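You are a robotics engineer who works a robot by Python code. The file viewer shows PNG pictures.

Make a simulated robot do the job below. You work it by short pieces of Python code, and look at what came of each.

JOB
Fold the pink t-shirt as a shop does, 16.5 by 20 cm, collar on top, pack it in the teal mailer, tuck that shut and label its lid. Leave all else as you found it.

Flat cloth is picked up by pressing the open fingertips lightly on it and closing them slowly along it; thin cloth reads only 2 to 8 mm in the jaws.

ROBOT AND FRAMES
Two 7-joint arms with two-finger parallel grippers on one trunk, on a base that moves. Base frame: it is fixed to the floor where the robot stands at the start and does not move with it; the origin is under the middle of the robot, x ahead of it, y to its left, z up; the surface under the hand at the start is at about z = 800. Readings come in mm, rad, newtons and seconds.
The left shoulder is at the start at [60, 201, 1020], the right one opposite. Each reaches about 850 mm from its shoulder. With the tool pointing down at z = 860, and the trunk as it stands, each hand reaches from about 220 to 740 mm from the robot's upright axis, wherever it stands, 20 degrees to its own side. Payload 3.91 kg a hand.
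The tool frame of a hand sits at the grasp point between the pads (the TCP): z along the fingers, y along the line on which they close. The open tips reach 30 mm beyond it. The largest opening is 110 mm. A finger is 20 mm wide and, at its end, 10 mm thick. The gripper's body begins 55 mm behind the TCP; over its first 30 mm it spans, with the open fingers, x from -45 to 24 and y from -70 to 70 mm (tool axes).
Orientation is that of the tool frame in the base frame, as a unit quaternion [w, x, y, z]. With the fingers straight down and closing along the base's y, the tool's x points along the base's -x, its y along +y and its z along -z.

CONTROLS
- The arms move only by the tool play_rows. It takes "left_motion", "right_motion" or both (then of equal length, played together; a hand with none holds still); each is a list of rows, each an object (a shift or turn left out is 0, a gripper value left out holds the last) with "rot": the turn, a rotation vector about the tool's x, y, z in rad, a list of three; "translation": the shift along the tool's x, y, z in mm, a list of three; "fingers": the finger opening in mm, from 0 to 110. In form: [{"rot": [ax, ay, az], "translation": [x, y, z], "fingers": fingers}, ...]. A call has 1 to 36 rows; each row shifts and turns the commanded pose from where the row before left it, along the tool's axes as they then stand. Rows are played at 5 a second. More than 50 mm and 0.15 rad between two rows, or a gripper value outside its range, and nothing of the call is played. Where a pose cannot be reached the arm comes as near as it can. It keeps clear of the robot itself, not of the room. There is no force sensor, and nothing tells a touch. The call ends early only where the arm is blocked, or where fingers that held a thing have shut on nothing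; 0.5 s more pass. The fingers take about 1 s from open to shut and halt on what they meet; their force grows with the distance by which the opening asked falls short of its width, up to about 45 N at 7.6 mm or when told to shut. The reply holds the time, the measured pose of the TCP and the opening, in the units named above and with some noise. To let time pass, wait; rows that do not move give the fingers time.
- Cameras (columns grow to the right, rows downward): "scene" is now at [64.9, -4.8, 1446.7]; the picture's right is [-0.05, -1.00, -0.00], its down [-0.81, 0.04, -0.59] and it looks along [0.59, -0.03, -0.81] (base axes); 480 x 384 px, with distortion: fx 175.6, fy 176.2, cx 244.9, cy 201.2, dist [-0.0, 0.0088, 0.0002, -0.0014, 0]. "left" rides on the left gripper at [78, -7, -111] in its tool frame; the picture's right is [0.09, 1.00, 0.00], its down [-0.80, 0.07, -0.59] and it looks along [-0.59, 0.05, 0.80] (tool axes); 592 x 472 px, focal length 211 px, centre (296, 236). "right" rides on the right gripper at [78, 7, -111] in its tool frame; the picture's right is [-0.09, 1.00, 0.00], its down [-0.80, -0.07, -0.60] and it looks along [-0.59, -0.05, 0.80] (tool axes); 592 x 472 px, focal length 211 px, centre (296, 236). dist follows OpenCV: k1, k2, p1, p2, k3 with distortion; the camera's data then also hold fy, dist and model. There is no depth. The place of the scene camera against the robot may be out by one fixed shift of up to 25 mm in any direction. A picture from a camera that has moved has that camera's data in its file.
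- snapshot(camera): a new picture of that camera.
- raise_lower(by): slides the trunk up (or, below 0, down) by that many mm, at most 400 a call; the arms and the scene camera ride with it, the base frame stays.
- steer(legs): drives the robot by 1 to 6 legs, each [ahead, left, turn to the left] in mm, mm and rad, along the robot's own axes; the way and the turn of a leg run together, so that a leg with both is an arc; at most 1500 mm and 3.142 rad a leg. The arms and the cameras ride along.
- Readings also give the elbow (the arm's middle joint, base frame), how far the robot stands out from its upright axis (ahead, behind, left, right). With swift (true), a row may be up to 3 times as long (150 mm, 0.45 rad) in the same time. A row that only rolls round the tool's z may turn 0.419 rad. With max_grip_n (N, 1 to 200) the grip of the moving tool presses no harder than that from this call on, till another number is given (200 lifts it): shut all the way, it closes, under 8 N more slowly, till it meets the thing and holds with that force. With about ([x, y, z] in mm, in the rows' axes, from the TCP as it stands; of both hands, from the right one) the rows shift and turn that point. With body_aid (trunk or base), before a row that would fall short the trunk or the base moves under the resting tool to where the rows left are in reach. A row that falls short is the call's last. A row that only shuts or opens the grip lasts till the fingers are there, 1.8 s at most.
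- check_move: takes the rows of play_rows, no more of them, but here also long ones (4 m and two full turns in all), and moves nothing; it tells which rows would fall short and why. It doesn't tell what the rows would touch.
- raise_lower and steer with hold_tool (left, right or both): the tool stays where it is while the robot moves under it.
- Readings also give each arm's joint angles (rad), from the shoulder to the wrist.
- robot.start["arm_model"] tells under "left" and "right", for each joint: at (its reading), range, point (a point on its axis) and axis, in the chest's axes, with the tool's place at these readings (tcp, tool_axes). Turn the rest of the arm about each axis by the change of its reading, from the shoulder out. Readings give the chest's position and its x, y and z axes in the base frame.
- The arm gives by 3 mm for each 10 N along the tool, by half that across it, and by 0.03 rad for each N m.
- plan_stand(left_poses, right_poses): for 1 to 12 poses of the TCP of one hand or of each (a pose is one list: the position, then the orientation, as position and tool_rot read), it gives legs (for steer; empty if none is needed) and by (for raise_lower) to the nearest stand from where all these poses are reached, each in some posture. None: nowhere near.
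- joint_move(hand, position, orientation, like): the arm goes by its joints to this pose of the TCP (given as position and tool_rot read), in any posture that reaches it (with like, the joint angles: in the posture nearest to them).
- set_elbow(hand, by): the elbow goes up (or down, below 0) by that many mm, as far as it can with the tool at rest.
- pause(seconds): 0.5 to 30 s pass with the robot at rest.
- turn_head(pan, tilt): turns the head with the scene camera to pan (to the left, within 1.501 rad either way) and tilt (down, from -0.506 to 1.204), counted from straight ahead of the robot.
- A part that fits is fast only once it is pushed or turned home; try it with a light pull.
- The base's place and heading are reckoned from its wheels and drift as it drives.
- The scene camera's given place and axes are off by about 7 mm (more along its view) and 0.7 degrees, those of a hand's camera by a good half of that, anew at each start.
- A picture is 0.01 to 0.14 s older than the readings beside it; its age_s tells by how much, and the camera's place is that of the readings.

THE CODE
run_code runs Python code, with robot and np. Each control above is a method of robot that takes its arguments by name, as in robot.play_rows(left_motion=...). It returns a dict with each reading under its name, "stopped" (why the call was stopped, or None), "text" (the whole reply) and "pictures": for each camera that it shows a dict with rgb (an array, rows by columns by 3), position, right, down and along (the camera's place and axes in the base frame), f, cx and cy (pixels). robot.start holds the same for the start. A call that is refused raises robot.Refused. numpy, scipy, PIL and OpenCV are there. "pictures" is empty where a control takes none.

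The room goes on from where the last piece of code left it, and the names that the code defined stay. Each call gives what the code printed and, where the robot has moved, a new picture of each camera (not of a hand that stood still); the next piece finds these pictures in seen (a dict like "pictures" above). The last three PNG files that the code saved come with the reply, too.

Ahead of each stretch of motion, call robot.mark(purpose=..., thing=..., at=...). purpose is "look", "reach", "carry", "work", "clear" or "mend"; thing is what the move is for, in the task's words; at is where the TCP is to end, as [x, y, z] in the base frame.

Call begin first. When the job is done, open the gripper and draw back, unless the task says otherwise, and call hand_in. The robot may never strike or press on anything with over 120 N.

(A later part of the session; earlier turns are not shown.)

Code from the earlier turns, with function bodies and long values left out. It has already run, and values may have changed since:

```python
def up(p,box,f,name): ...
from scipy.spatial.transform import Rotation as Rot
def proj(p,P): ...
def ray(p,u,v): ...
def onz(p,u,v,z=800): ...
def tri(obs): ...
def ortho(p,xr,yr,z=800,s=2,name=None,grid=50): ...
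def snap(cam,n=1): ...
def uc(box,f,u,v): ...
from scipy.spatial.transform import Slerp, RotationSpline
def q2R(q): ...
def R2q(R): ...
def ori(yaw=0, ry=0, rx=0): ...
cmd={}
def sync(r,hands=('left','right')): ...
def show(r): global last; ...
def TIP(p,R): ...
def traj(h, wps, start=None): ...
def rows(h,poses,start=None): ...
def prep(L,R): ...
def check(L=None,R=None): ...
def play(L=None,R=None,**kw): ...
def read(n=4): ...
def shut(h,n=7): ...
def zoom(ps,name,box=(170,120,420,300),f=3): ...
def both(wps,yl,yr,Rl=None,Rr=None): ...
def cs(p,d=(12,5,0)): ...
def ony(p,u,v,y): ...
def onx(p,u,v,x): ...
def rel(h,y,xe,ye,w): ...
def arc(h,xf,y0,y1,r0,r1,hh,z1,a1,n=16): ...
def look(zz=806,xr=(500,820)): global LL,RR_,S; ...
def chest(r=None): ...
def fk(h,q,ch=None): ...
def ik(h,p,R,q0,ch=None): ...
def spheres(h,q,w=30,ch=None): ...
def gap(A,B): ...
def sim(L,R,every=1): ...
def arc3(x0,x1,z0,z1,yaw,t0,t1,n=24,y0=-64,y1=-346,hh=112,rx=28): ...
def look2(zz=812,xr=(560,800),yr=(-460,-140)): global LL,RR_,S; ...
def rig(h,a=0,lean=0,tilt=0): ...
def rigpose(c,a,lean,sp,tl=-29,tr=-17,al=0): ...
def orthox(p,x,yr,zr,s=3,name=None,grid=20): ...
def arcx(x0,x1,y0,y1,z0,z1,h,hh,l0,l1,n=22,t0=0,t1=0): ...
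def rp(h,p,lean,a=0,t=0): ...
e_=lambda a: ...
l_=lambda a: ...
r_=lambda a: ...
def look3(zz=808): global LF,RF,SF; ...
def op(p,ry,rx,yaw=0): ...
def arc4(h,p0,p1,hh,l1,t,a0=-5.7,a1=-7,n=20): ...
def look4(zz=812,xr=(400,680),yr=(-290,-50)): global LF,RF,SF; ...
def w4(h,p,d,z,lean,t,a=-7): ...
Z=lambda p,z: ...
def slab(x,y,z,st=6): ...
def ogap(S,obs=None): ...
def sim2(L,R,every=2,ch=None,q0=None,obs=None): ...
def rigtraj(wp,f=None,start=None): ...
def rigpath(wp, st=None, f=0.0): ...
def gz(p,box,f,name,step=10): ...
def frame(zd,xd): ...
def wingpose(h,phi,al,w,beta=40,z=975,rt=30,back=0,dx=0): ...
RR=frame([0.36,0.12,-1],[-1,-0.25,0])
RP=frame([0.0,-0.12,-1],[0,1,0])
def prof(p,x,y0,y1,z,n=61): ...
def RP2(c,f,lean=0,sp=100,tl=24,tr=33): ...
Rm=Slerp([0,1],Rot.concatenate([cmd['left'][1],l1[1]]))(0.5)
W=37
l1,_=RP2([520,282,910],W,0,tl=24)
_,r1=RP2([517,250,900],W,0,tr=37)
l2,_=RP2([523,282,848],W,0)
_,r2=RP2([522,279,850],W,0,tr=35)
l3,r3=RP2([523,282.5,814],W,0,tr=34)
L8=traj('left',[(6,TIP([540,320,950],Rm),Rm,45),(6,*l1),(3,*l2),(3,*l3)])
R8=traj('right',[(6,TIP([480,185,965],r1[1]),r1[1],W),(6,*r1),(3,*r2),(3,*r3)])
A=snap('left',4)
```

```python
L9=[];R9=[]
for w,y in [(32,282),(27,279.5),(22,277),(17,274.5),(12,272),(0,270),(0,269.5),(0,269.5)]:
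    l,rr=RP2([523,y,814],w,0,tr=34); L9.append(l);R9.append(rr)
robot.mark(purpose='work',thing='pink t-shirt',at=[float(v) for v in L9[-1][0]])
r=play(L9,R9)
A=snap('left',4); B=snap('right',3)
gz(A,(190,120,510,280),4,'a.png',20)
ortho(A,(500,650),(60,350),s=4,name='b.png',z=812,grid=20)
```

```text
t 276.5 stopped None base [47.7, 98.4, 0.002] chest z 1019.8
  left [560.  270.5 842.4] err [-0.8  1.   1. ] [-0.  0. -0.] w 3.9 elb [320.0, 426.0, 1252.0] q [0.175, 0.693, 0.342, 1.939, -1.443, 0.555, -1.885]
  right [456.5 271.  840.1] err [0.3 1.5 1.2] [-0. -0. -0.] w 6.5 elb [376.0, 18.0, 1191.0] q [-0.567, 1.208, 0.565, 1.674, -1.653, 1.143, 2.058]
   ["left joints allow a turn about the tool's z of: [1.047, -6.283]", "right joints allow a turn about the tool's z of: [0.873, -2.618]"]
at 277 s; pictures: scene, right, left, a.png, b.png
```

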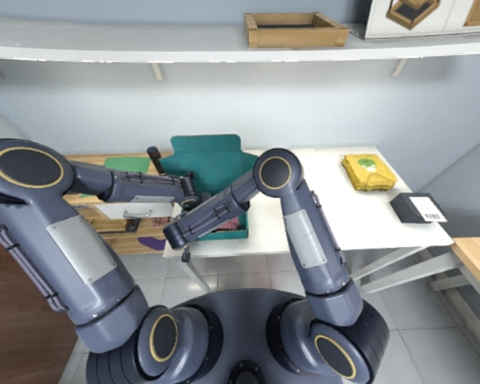

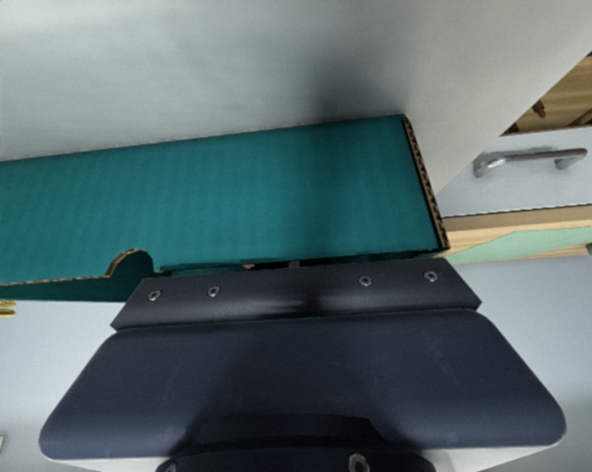

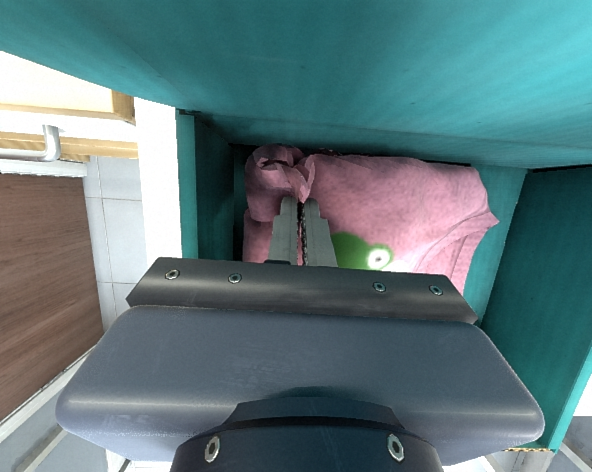

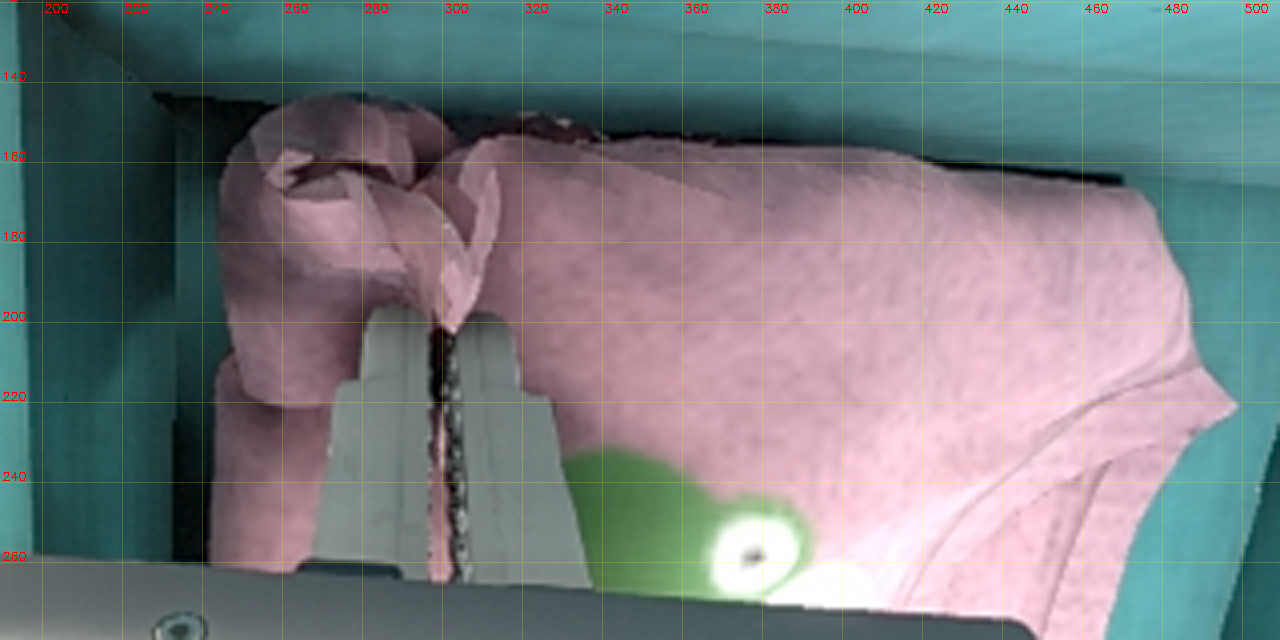

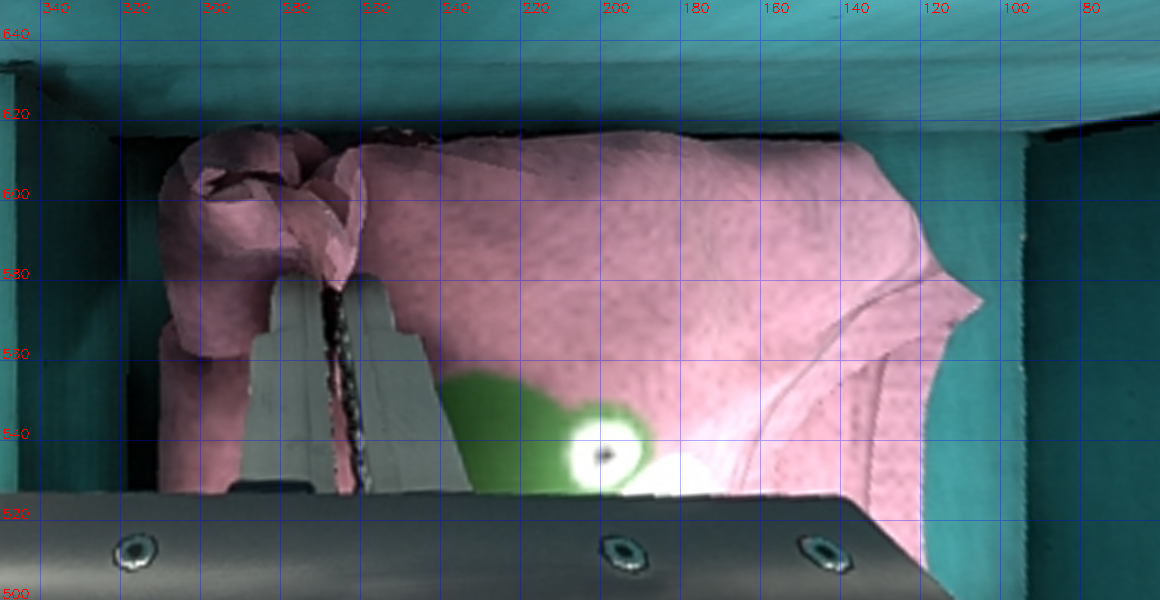

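```python
rigst=[523,269.5,814,-90,0,100,24,34]
L10,R10,rs=rigpath([(2,[523,262,815],-90,0),(2,[523,264,823],-90,0),(2,[523,273,824],-90,2)])
robot.mark(purpose='work',thing='pink t-shirt',at=[float(v) for v in L10[-1][0]])
r=play(L10,R10); rigst=rs
A=snap('left',4); B=snap('right',3)
gz(A,(190,120,510,280),4,'a.png',20)
ortho(A,(500,650),(60,350),s=4,name='b.png',z=810,grid=20)
```

```text
t 278.1 stopped None base [47.7, 98.3, 0.002] chest z 1020.8
  left [559.8 272.1 851.5] err [-1.   0.1  0.1] [-0. -0. -0.] w 3.9 elb [316.0, 424.0, 1257.0] q [0.162, 0.674, 0.347, 1.937, -1.415, 0.592, -1.913]
  right [456.  272.5 848.9] err [-0.2  0.4  0. ] [ 0. -0. -0.] w 6.5 elb [377.0, 11.0, 1194.0] q [-0.55, 1.194, 0.593, 1.684, -1.66, 1.143, 2.066]
   ["left joints allow a turn about the tool's z of: [1.047, -6.283]", "right joints allow a turn about the tool's z of: [0.873, -2.618]"]
at 280 s; pictures: scene, right, left, a.png, b.png
```

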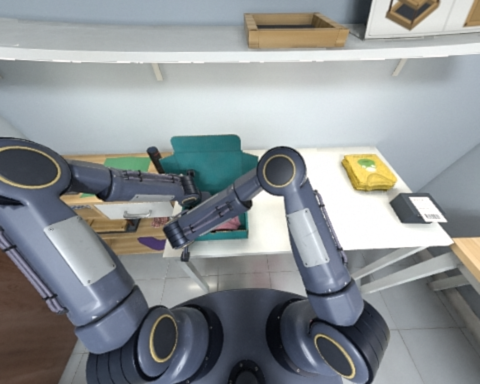

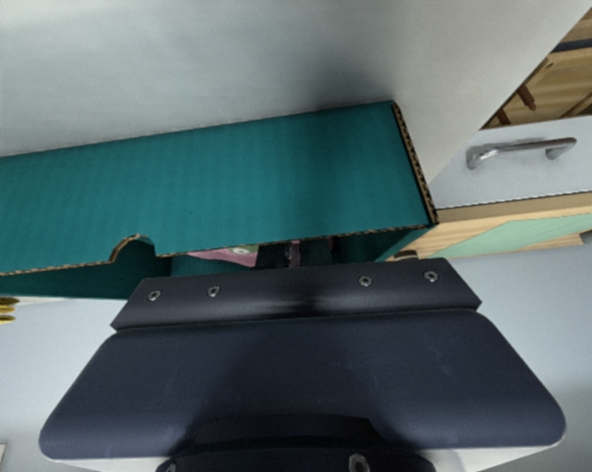

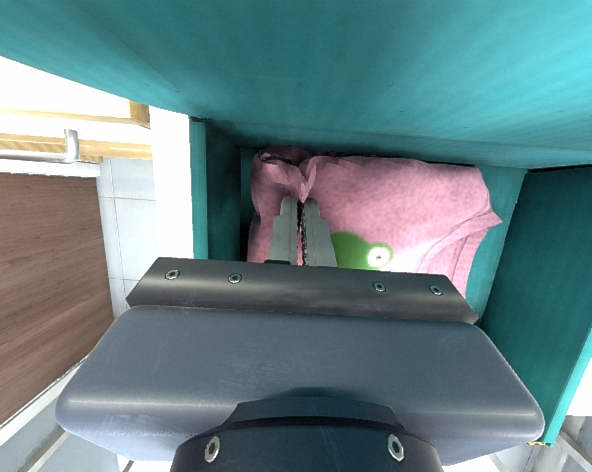

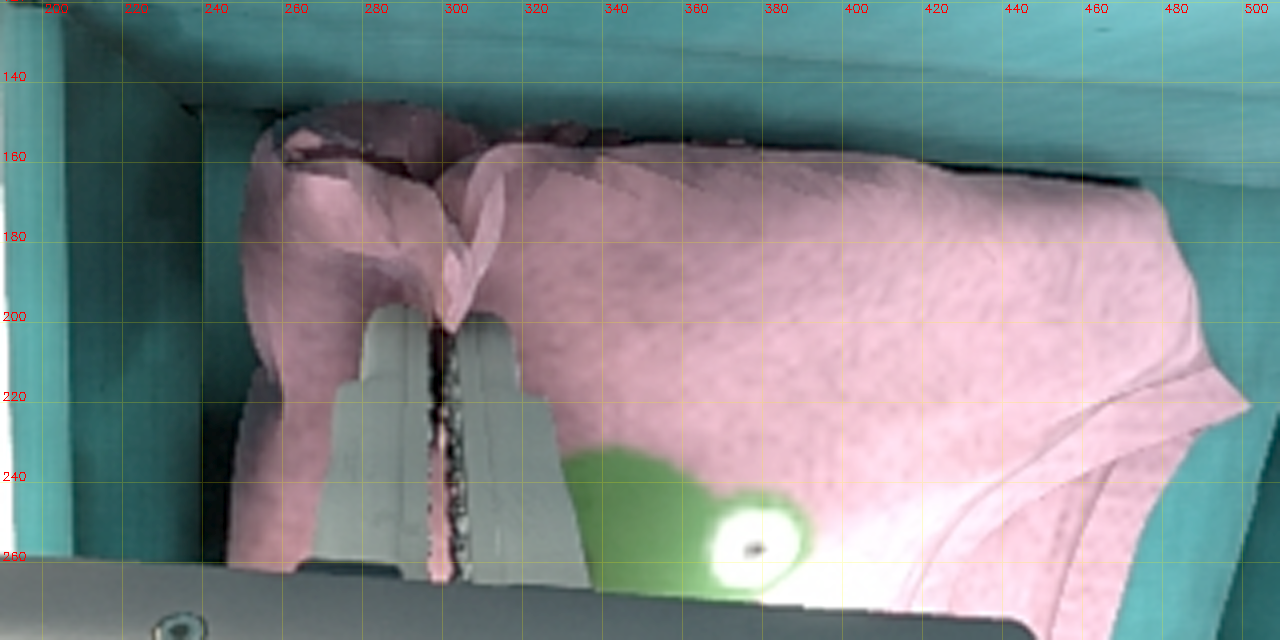

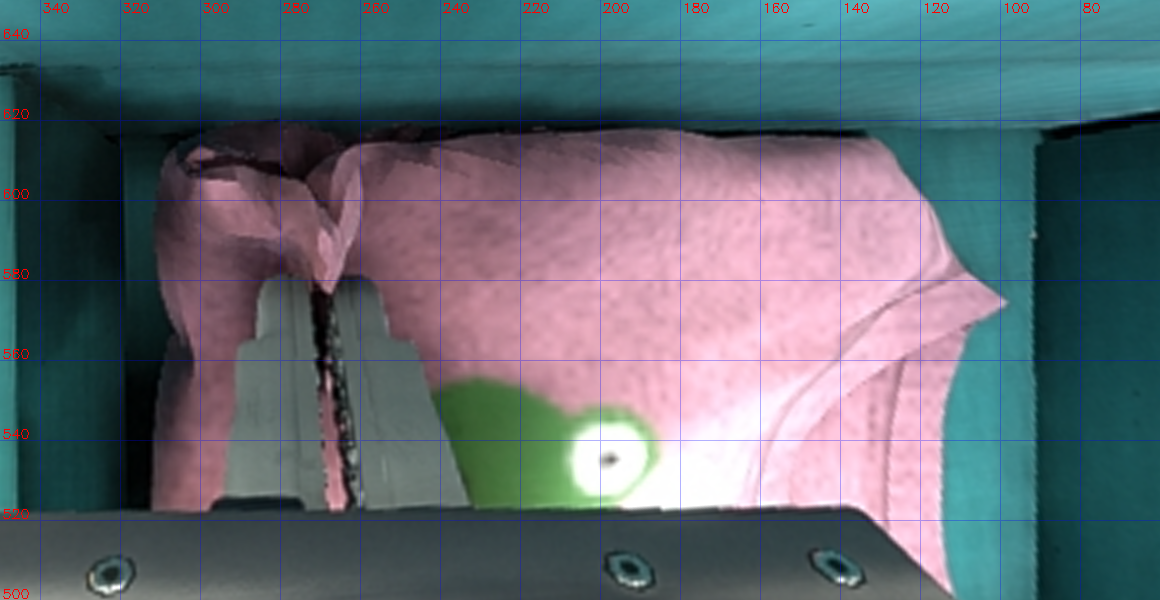

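```python
L10,R10,rs=rigpath([(2,[523,279,833],-90,2),(2,[523,291,830],-90,1),(2,[523,293,817],-90,0),(3,[523,283,816],-90,0)])
robot.mark(purpose='work',thing='pink t-shirt',at=[float(v) for v in L10[-1][0]])
r=play(L10,R10); rigst=rs
A=snap('left',4); B=snap('right',3)
gz(A,(190,120,510,280),4,'a.png',20)
ortho(A,(500,650),(60,350),s=4,name='b.png',z=810,grid=20)
```

```text
t 282.5 stopped None base [47.7, 98.4, 0.002] chest z 1020.8
  left [559.7 283.6 843.9] err [-1.1  0.6  0.5] [ 0. -0.  0.] w 3.7 elb [315.0, 432.0, 1254.0] q [0.201, 0.675, 0.335, 1.941, -1.414, 0.543, -1.939]
  right [456.3 284.  841.1] err [0.1 1.  0.2] [0. 0. 0.] w 6.5 elb [375.0, 27.0, 1187.0] q [-0.586, 1.234, 0.576, 1.62, -1.63, 1.161, 2.033]
   ["left joints allow a turn about the tool's z of: [1.047, -6.283]", "right joints allow a turn about the tool's z of: [1.047, -2.618]"]
at 283 s; pictures: scene, right, left, a.png, b.png
```

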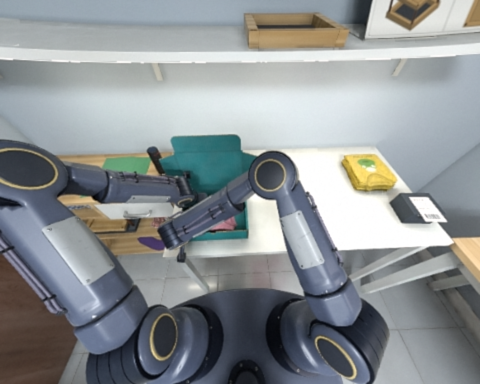

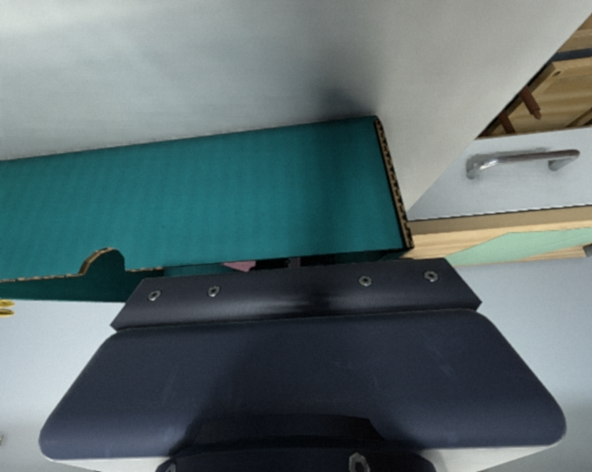

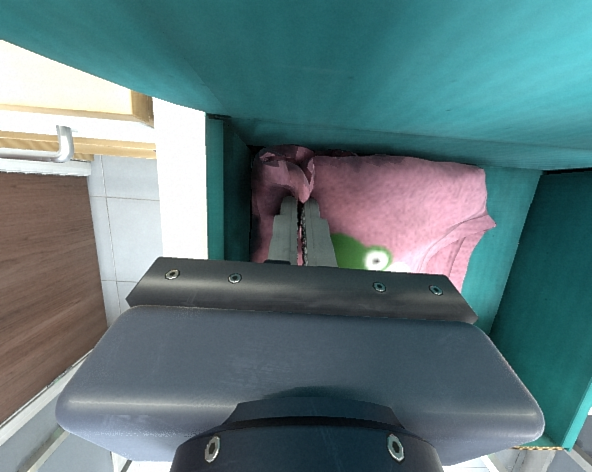

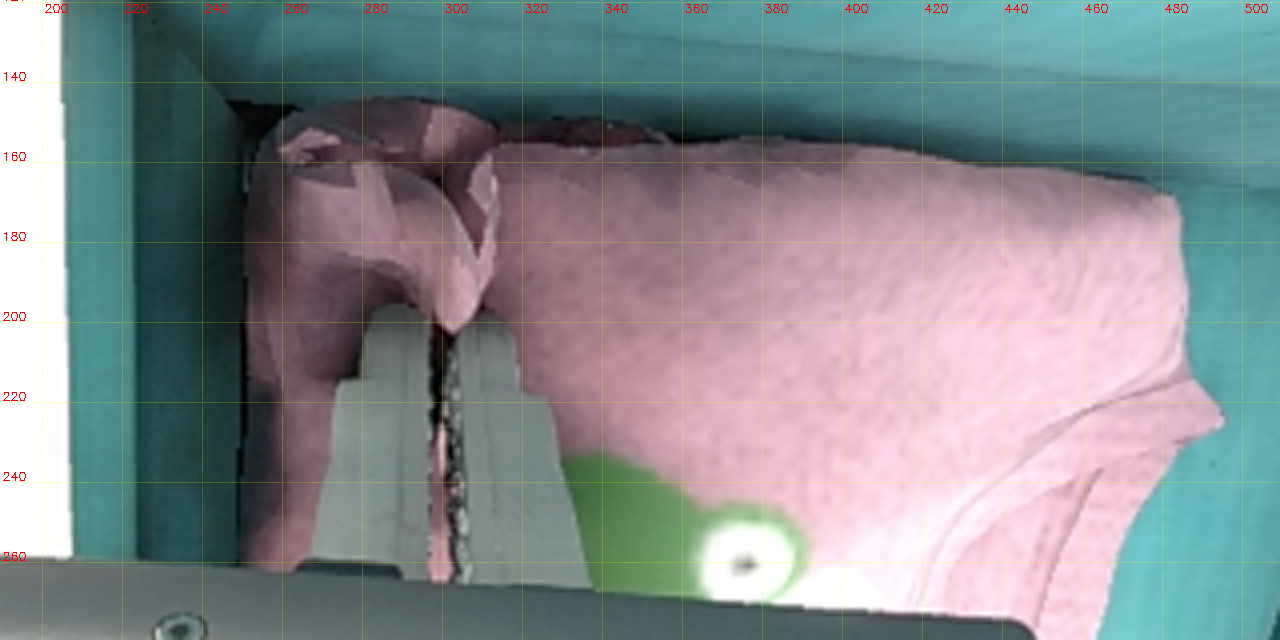

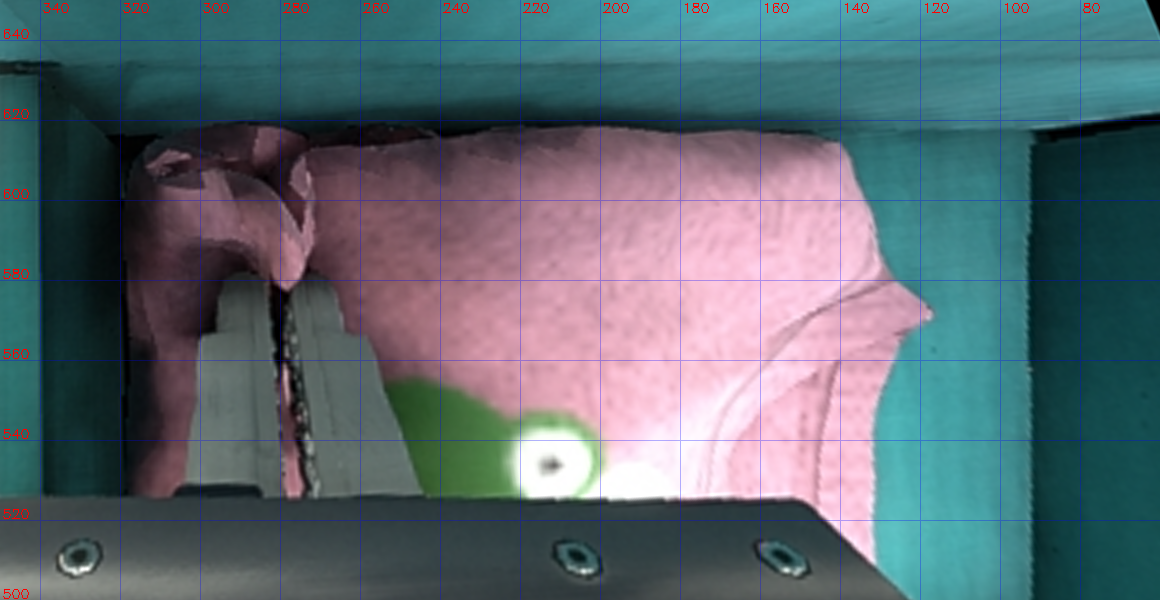

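```python
L10,R10,rs=rigpath([(1,[523,281,814.5],-90,0),(4,[523,263,814.5],-90,0)])
robot.mark(purpose='carry',thing='pink t-shirt',at=[float(v) for v in L10[-1][0]])
r=play(L10,R10); rigst=rs
A=snap('left',4)
gz(A,(190,120,510,280),4,'a.png',20)
ortho(A,(500,650),(60,350),s=4,name='b.png',z=810,grid=20)
```

```text
t 284.2 stopped None base [47.7, 98.3, 0.002] chest z 1019.6
  left [559.9 263.3 842.1] err [-0.9  0.3  0.2] [-0. -0.  0.] w 3.7 elb [323.0, 421.0, 1252.0] q [0.15, 0.7, 0.335, 1.934, -1.431, 0.565, -1.878]
  right [456.5 264.6 840.4] err [0.3 1.6 1. ] [0. 0. 0.] w 6.5 elb [378.0, 11.0, 1191.0] q [-0.548, 1.199, 0.576, 1.691, -1.655, 1.148, 2.059]
   ["left joints allow a turn about the tool's z of: [1.047, -6.283]", "right joints allow a turn about the tool's z of: [0.873, -2.618]"]
at 284 s; pictures: scene, right, left, a.png, b.png
```

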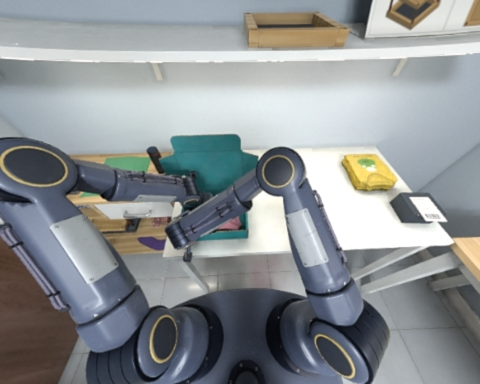

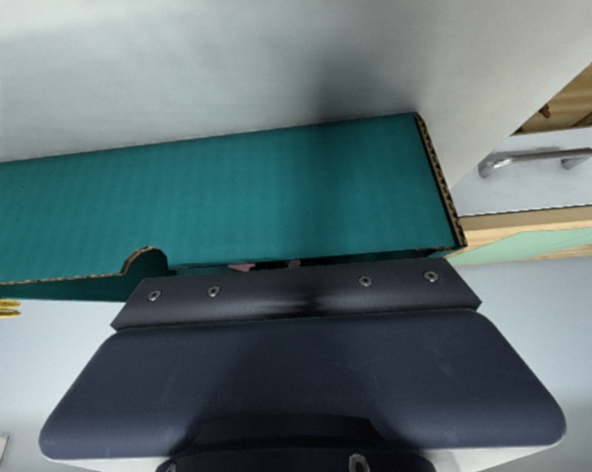

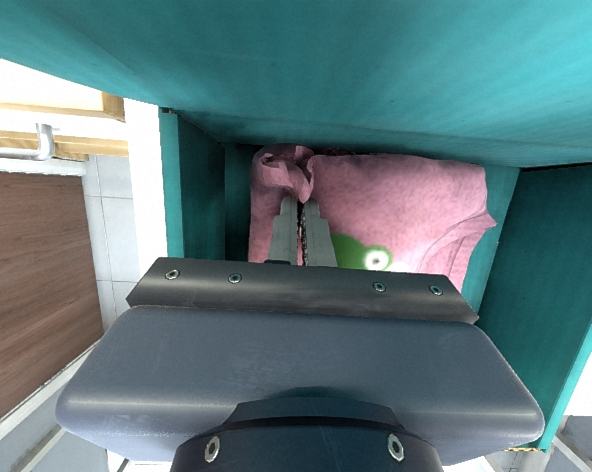

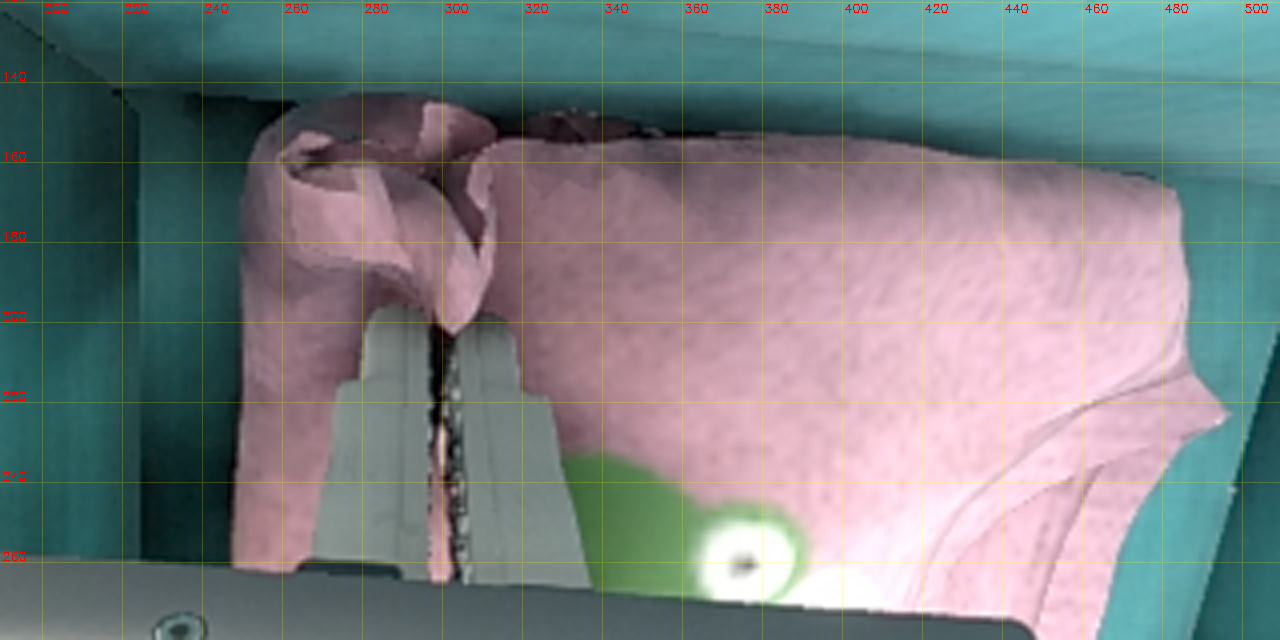

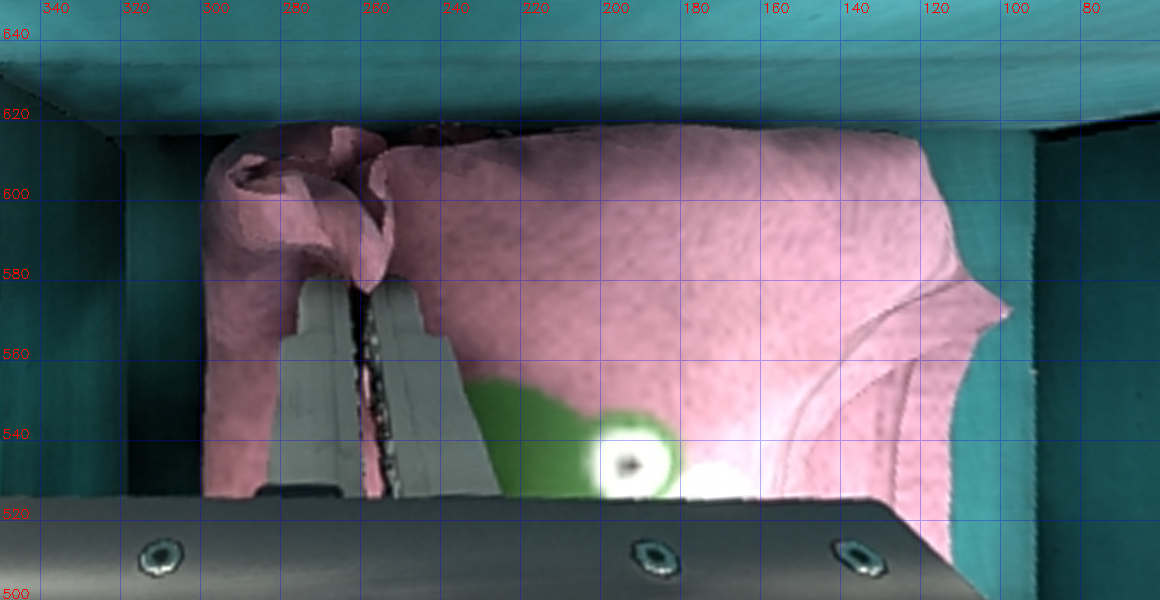

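```python
La,Ra,s1=rigpath([(1,[523,265,819],-90,0)])
Lb,Rb,s2=rigpath([(2,[523,265,819],-90,0)],s1,f=14.)
Lc,Rc,s3=rigpath([(1,[523,269,823],-90,1),(3,[523,288,826],-90,3),(3,[522,291,880],-90,1,100,26,37)],s2,f=14.)
RL2=frame([0.3,-0.35,-1],[0.2,1,0])
Ld=traj('left',[(4,TIP([560,312,965],Lc[-1][1]),Lc[-1][1],20),(11,TIP([570,385,1020],RL2),RL2,30)],start=Lc[-1])
Rd=traj('right',[(4,TIP([468,255,940],Rc[-1][1]),Rc[-1][1],20),(11,TIP([520,140,1000],RR),RR,30)],start=Rc[-1])
L4=La+Lb+Lc+Ld; R4=Ra+Rb+Rc+Rd
c=check(L4,R4); q=sim2(L4,R4,every=2)
```

```text
left 25 rows; max step 26.7 0.132
right 25 rows; max step 25.0 0.034
every row is in reach
0 (20, 'wrist', 'body') L (7, 'cam', 'lid') R (9, 'finger', 'front') err 0.0 0.0 q4-7 [ 1.9 -1.4  0.6 -1.9] [ 1.7 -1.6  1.1  2. ]
2 (20, 'wrist', 'body') L (7, 'cam', 'lid') R (9, 'finger', 'front') err 0.0 0.0 q4-7 [ 1.9 -1.4  0.6 -1.9] [ 1.7 -1.6  1.1  2. ]
4 (20, 'wrist', 'body') L (7, 'cam', 'lid') R (12, 'finger', 'front') err 0.0 0.0 q4-7 [ 1.9 -1.4  0.6 -1.9] [ 1.7 -1.6  1.1  2.1]
6 (20, 'wrist', 'body') L (7, 'cam', 'lid') R (12, 'finger', 'lwall') err 0.0 0.0 q4-7 [ 1.9 -1.4  0.6 -2. ] [ 1.6 -1.6  1.1  2.1]
8 (20, 'wrist', 'body') L (9, 'finger', 'lwall') R (9, 'finger', 'lwall') err 0.0 0.0 q4-7 [ 1.9 -1.3  0.6 -2. ] [ 1.6 -1.6  1.2  2. ]
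10 (23, 'wrist', 'body') L (18, 'cam', 'lid') R (37, 'finger', 'lwall') err 0.0 0.0 q4-7 [ 1.9 -1.1  0.7 -2.2] [ 1.6 -1.5  1.2  2. ]
12 (26, 'wrist', 'body') L (25, 'cam', 'lid') R (72, 'finger', 'lwall') err 0.0 0.0 q4-7 [ 1.9 -1.   0.7 -2.4] [ 1.7 -1.5  1.3  1.9]
14 (31, 'wrist', 'body') L (25, 'cam', 'lid') R (89, 'finger', 'front') err 0.0 0.0 q4-7 [ 1.8 -0.8  0.8 -2.4] [ 1.7 -1.4  1.3  1.8]
16 (41, 'body', 'body') L (39, 'cam', 'lid') R (106, 'finger', 'front') err 0.0 0.0 q4-7 [ 1.8 -0.7  0.9 -2.3] [ 1.7 -1.4  1.2  1.7]
18 (62, 'body', 'body') L (43, 'body', 'lid') R (122, 'finger', 'front') err 0.0 0.0 q4-7 [ 1.7 -0.5  1.  -2.3] [ 1.7 -1.3  1.2  1.5]
20 (92, 'body', 'body') L (32, 'body', 'lid') R (121, 'finger', 'lid') err 0.0 0.0 q4-7 [ 1.6 -0.4  1.  -2.2] [ 1.7 -1.2  1.2  1.4]
22 (131, 'body', 'body') L (31, 'finger', 'lwing') R (103, 'body', 'lid') err 0.0 0.0 q4-7 [ 1.6 -0.3  1.1 -2. ] [ 1.7 -1.1  1.2  1.2]
24 (176, 'body', 'body') L (22, 'finger', 'lwing') R (78, 'body', 'lid') err 0.0 0.0 q4-7 [ 1.5 -0.2  1.1 -1.9] [ 1.6 -1.1  1.2  1.1]
at 284 s; pictures: scene
```

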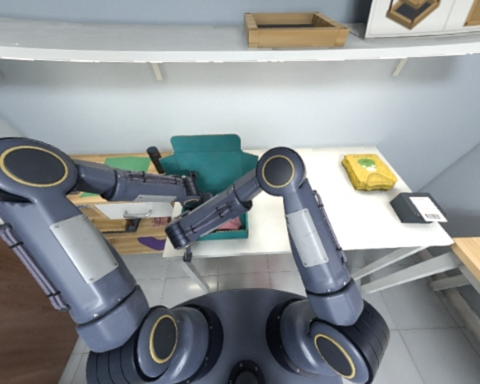

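```python
robot.mark(purpose='clear',thing='pink t-shirt',at=[float(v) for v in L4[-1][0]])
r=play(L4,R4)
S=snap('scene',8); A=snap('left',4); B=snap('right',4)
QA3,QB3,QS3=A,B,S
Bq=B.copy(); Bq['rgb']=(255*(B['rgb']/255.)**.6).astype(np.uint8)
ortho(cs(S),(400,650),(60,350),s=4,name='a.png',z=820,grid=20)
gz(A,(140,110,400,290),5,'b.png',20)
ortho(Bq,(400,650),(60,350),s=4,name='c.png',z=820,grid=20)
```

```text
t 290.2 stopped None base [47.7, 98.3, 0.002] chest z 1020.0
  left [ 561.6  395.7 1046.6] err [-0.2  1.2 -0.6] [ 0. -0. -0.] w 29.8 elb [199.0, 467.0, 1300.0] q [0.578, 0.33, 0.513, 1.494, -0.154, 1.087, -1.923]
  right [ 509.2  137.  1028.2] err [-0.7  0.4  0.2] [ 0. -0.  0.] w 30.4 elb [333.0, -178.0, 1262.0] q [-0.049, 0.721, 0.953, 1.655, -1.08, 1.22, 1.061]
   ["left joints allow a turn about the tool's z of: [1.745, -5.236]", "right joints allow a turn about the tool's z of: [2.094, -4.189]"]
at 290 s; pictures: scene, right, left, a.png, b.png, c.png
```

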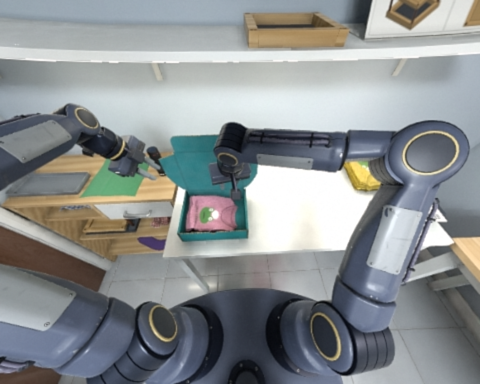

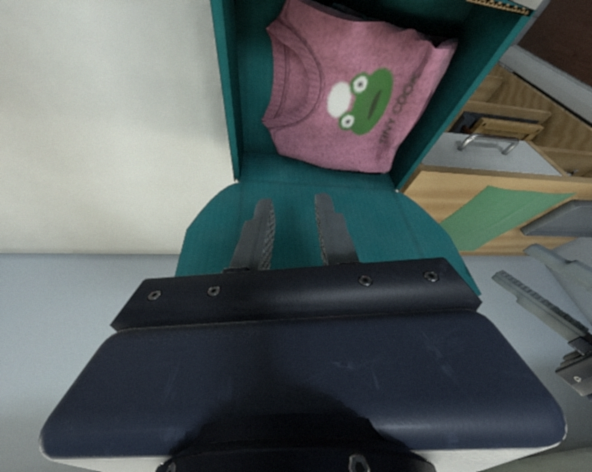

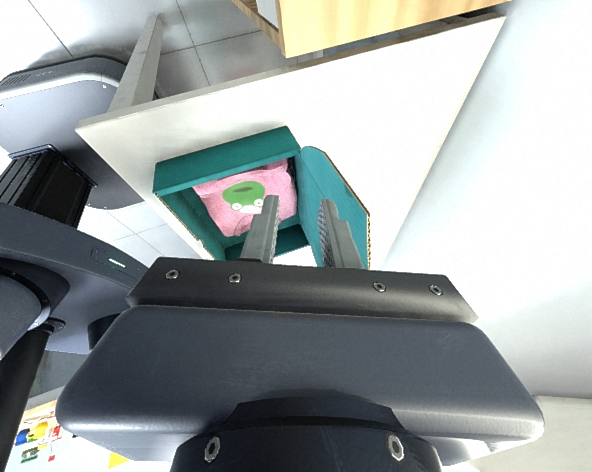

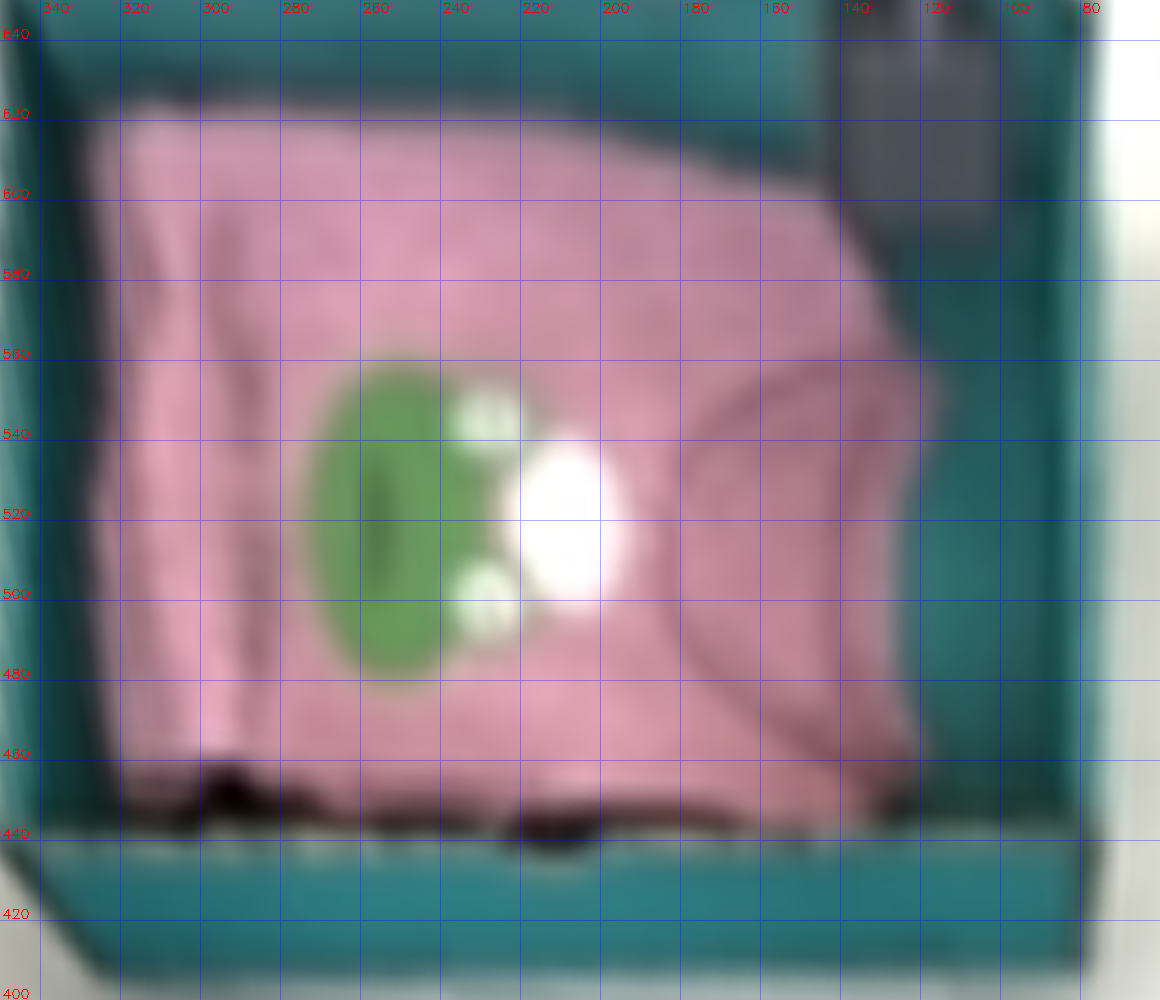

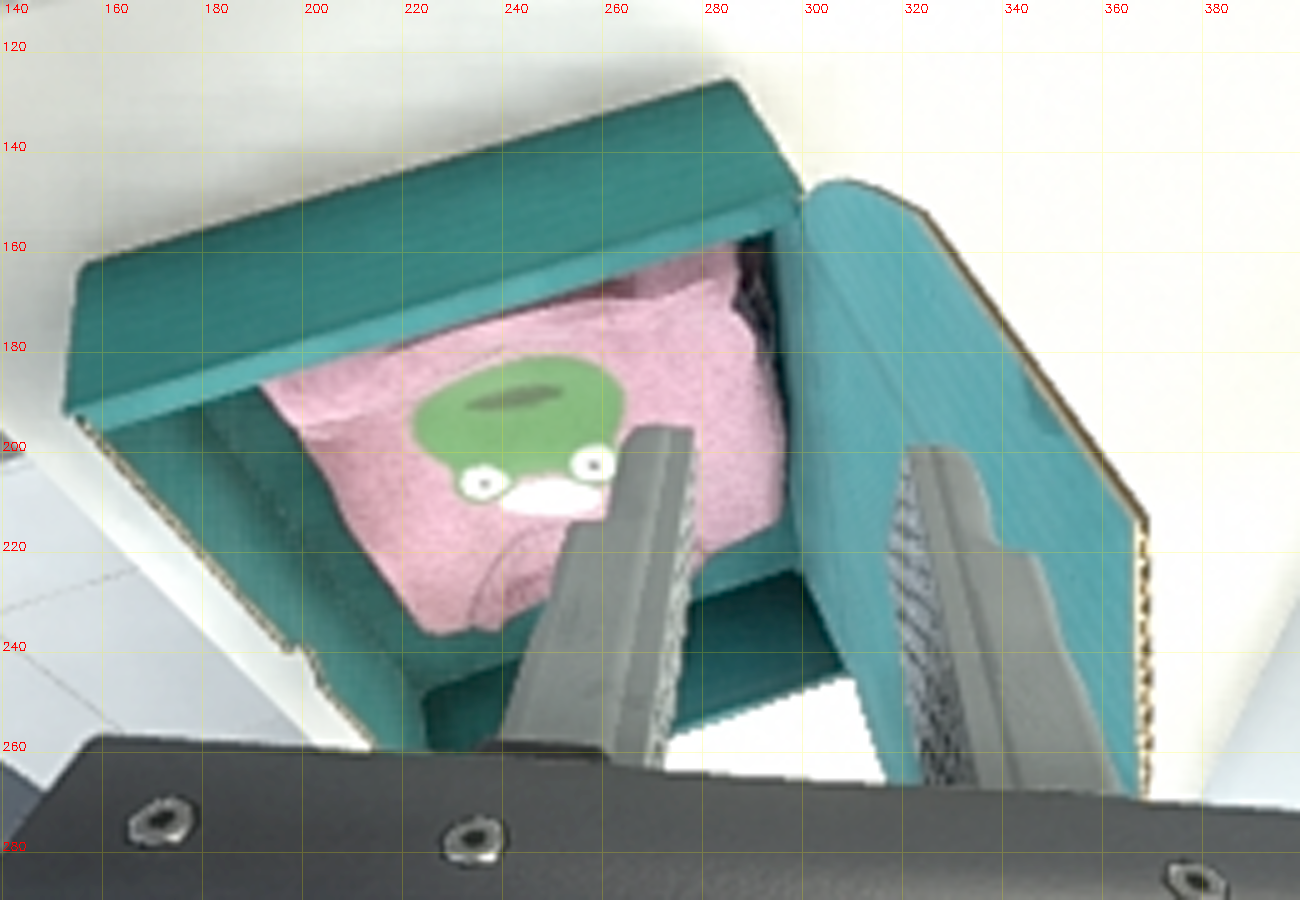

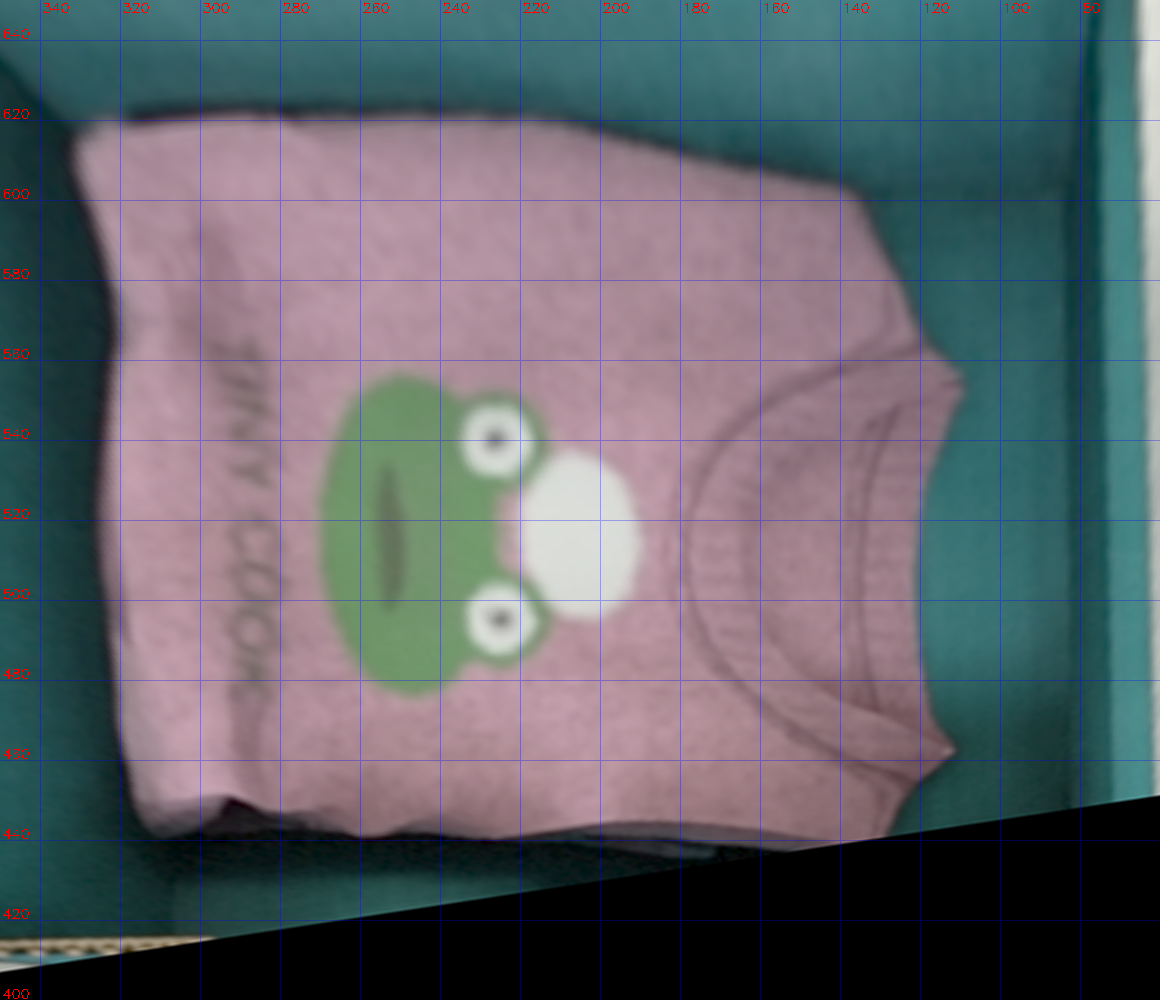

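```python
L5=traj('left',[(5,TIP([530,318,935],RP),RP,92),(4,TIP([528,276,850],RP),RP,92),(3,TIP([528,271,815],RP),RP,92)])
L6=traj('left',[(4,TIP([528,254,814.5],RP),RP,92)],start=L5[-1])
L7=traj('left',[(3,TIP([528,253,860],RP),RP,92),(5,TIP([530,335,945],RP),RP,55)],start=L6[-1])
c=check(L5+L6+L7,None); sim2(L5+L6+L7,None,every=3)
robot.mark(purpose='carry',thing='pink t-shirt',at=[float(v) for v in L6[-1][0]])
r=play(L5+L6,None)
B=snap('right',3); gz(B,(200,0,500,200),4,'a.png',20)
if not r['stopped']:
    robot.mark(purpose='clear',thing='pink t-shirt',at=[float(v) for v in L7[-1][0]])
    r=play(L7,None)
S=snap('scene',8); A=snap('left',4); B=snap('right',4)
QA4,QB4,QS4=A,B,S
Bq=B.copy(); Bq['rgb']=(255*(B['rgb']/255.)**.6).astype(np.uint8)
ortho(cs(S),(400,650),(60,350),s=4,name='b.png',z=820,grid=20)
ortho(Bq,(400,650),(60,350),s=4,name='c.png',z=820,grid=20)
```

```text
left 24 rows; max step 31.3 0.087
every row is in reach
0 (155, 'body', 'body') L (25, 'finger', 'lwing') R (78, 'body', 'lid') err 0.0 0.0 q4-7 [ 1.5 -0.2  1.1 -1.8] [ 1.6 -1.1  1.2  1.1]
3 (107, 'wrist', 'body') L (22, 'body', 'lwing') R (78, 'body', 'lid') err 0.0 0.0 q4-7 [ 1.6 -0.4  1.1 -1.4] [ 1.6 -1.1  1.2  1.1]
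6 (73, 'wrist', 'body') L (19, 'body', 'lid') R (78, 'body', 'lid') err 0.0 0.0 q4-7 [ 1.7 -0.5  1.  -1.2] [ 1.6 -1.1  1.2  1.1]
9 (60, 'fore', 'body') L (20, 'body', 'lid') R (78, 'body', 'lid') err 0.0 0.0 q4-7 [ 1.7 -0.6  0.9 -1.1] [ 1.6 -1.1  1.2  1.1]
12 (63, 'fore', 'body') L (20, 'body', 'lid') R (78, 'body', 'lid') err 0.0 0.0 q4-7 [ 1.7 -0.6  0.8 -1.1] [ 1.6 -1.1  1.2  1.1]
15 (52, 'fore', 'body') L (20, 'body', 'lid') R (78, 'body', 'lid') err 0.0 0.0 q4-7 [ 1.7 -0.6  0.8 -1.1] [ 1.6 -1.1  1.2  1.1]
18 (36, 'fore', 'body') L (20, 'body', 'lid') R (78, 'body', 'lid') err 0.0 0.0 q4-7 [ 1.7 -0.5  0.9 -1.1] [ 1.6 -1.1  1.2  1.1]
21 (67, 'wrist', 'body') L (19, 'body', 'lid') R (78, 'body', 'lid') err 0.0 0.0 q4-7 [ 1.7 -0.5  1.1 -1.2] [ 1.6 -1.1  1.2  1.1]
23 (109, 'wrist', 'body') L (18, 'body', 'lid') R (78, 'body', 'lid') err 0.0 0.0 q4-7 [ 1.6 -0.4  1.2 -1.3] [ 1.6 -1.1  1.2  1.1]
t 293.7 stopped None base [47.7, 98.3, 0.002] chest z 1020.0
  left [527.2 257.9 844.6] err [-0.8  0.3  0.3] [ 0. -0. -0.] w 91.6 elb [328.0, 418.0, 1248.9] q [0.136, 0.717, 0.281, 1.744, -0.583, 0.81, -1.065]
  right [ 509.3  136.7 1028.2] err [-0.6  0.1  0.2] [ 0. -0.  0.] w 30.4 elb [333.0, -178.0, 1262.0] q [-0.049, 0.721, 0.951, 1.655, -1.08, 1.22, 1.063]
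   ["left joints allow a turn about the tool's z of: [2.269, -5.236]"]
t 297.4 stopped None base [47.7, 98.3, 0.002] chest z 1020.0
  left [529.3 339.5 974.6] err [-0.7  0.9 -0.2] [ 0. -0.  0.] w 54.6 elb [248.0, 443.0, 1293.0] q [0.276, 0.445, 0.363, 1.602, -0.414, 1.164, -1.347]
  right [ 509.2  136.9 1028.3] err [-0.7  0.3  0.3] [ 0. -0.  0.] w 30.4 elb [333.0, -178.0, 1262.0] q [-0.049, 0.721, 0.951, 1.655, -1.08, 1.22, 1.063]
   ["left joints allow a turn about the tool's z of: [2.094, -5.411]"]
at 297 s; pictures: scene, left, a.png, b.png, c.png
```

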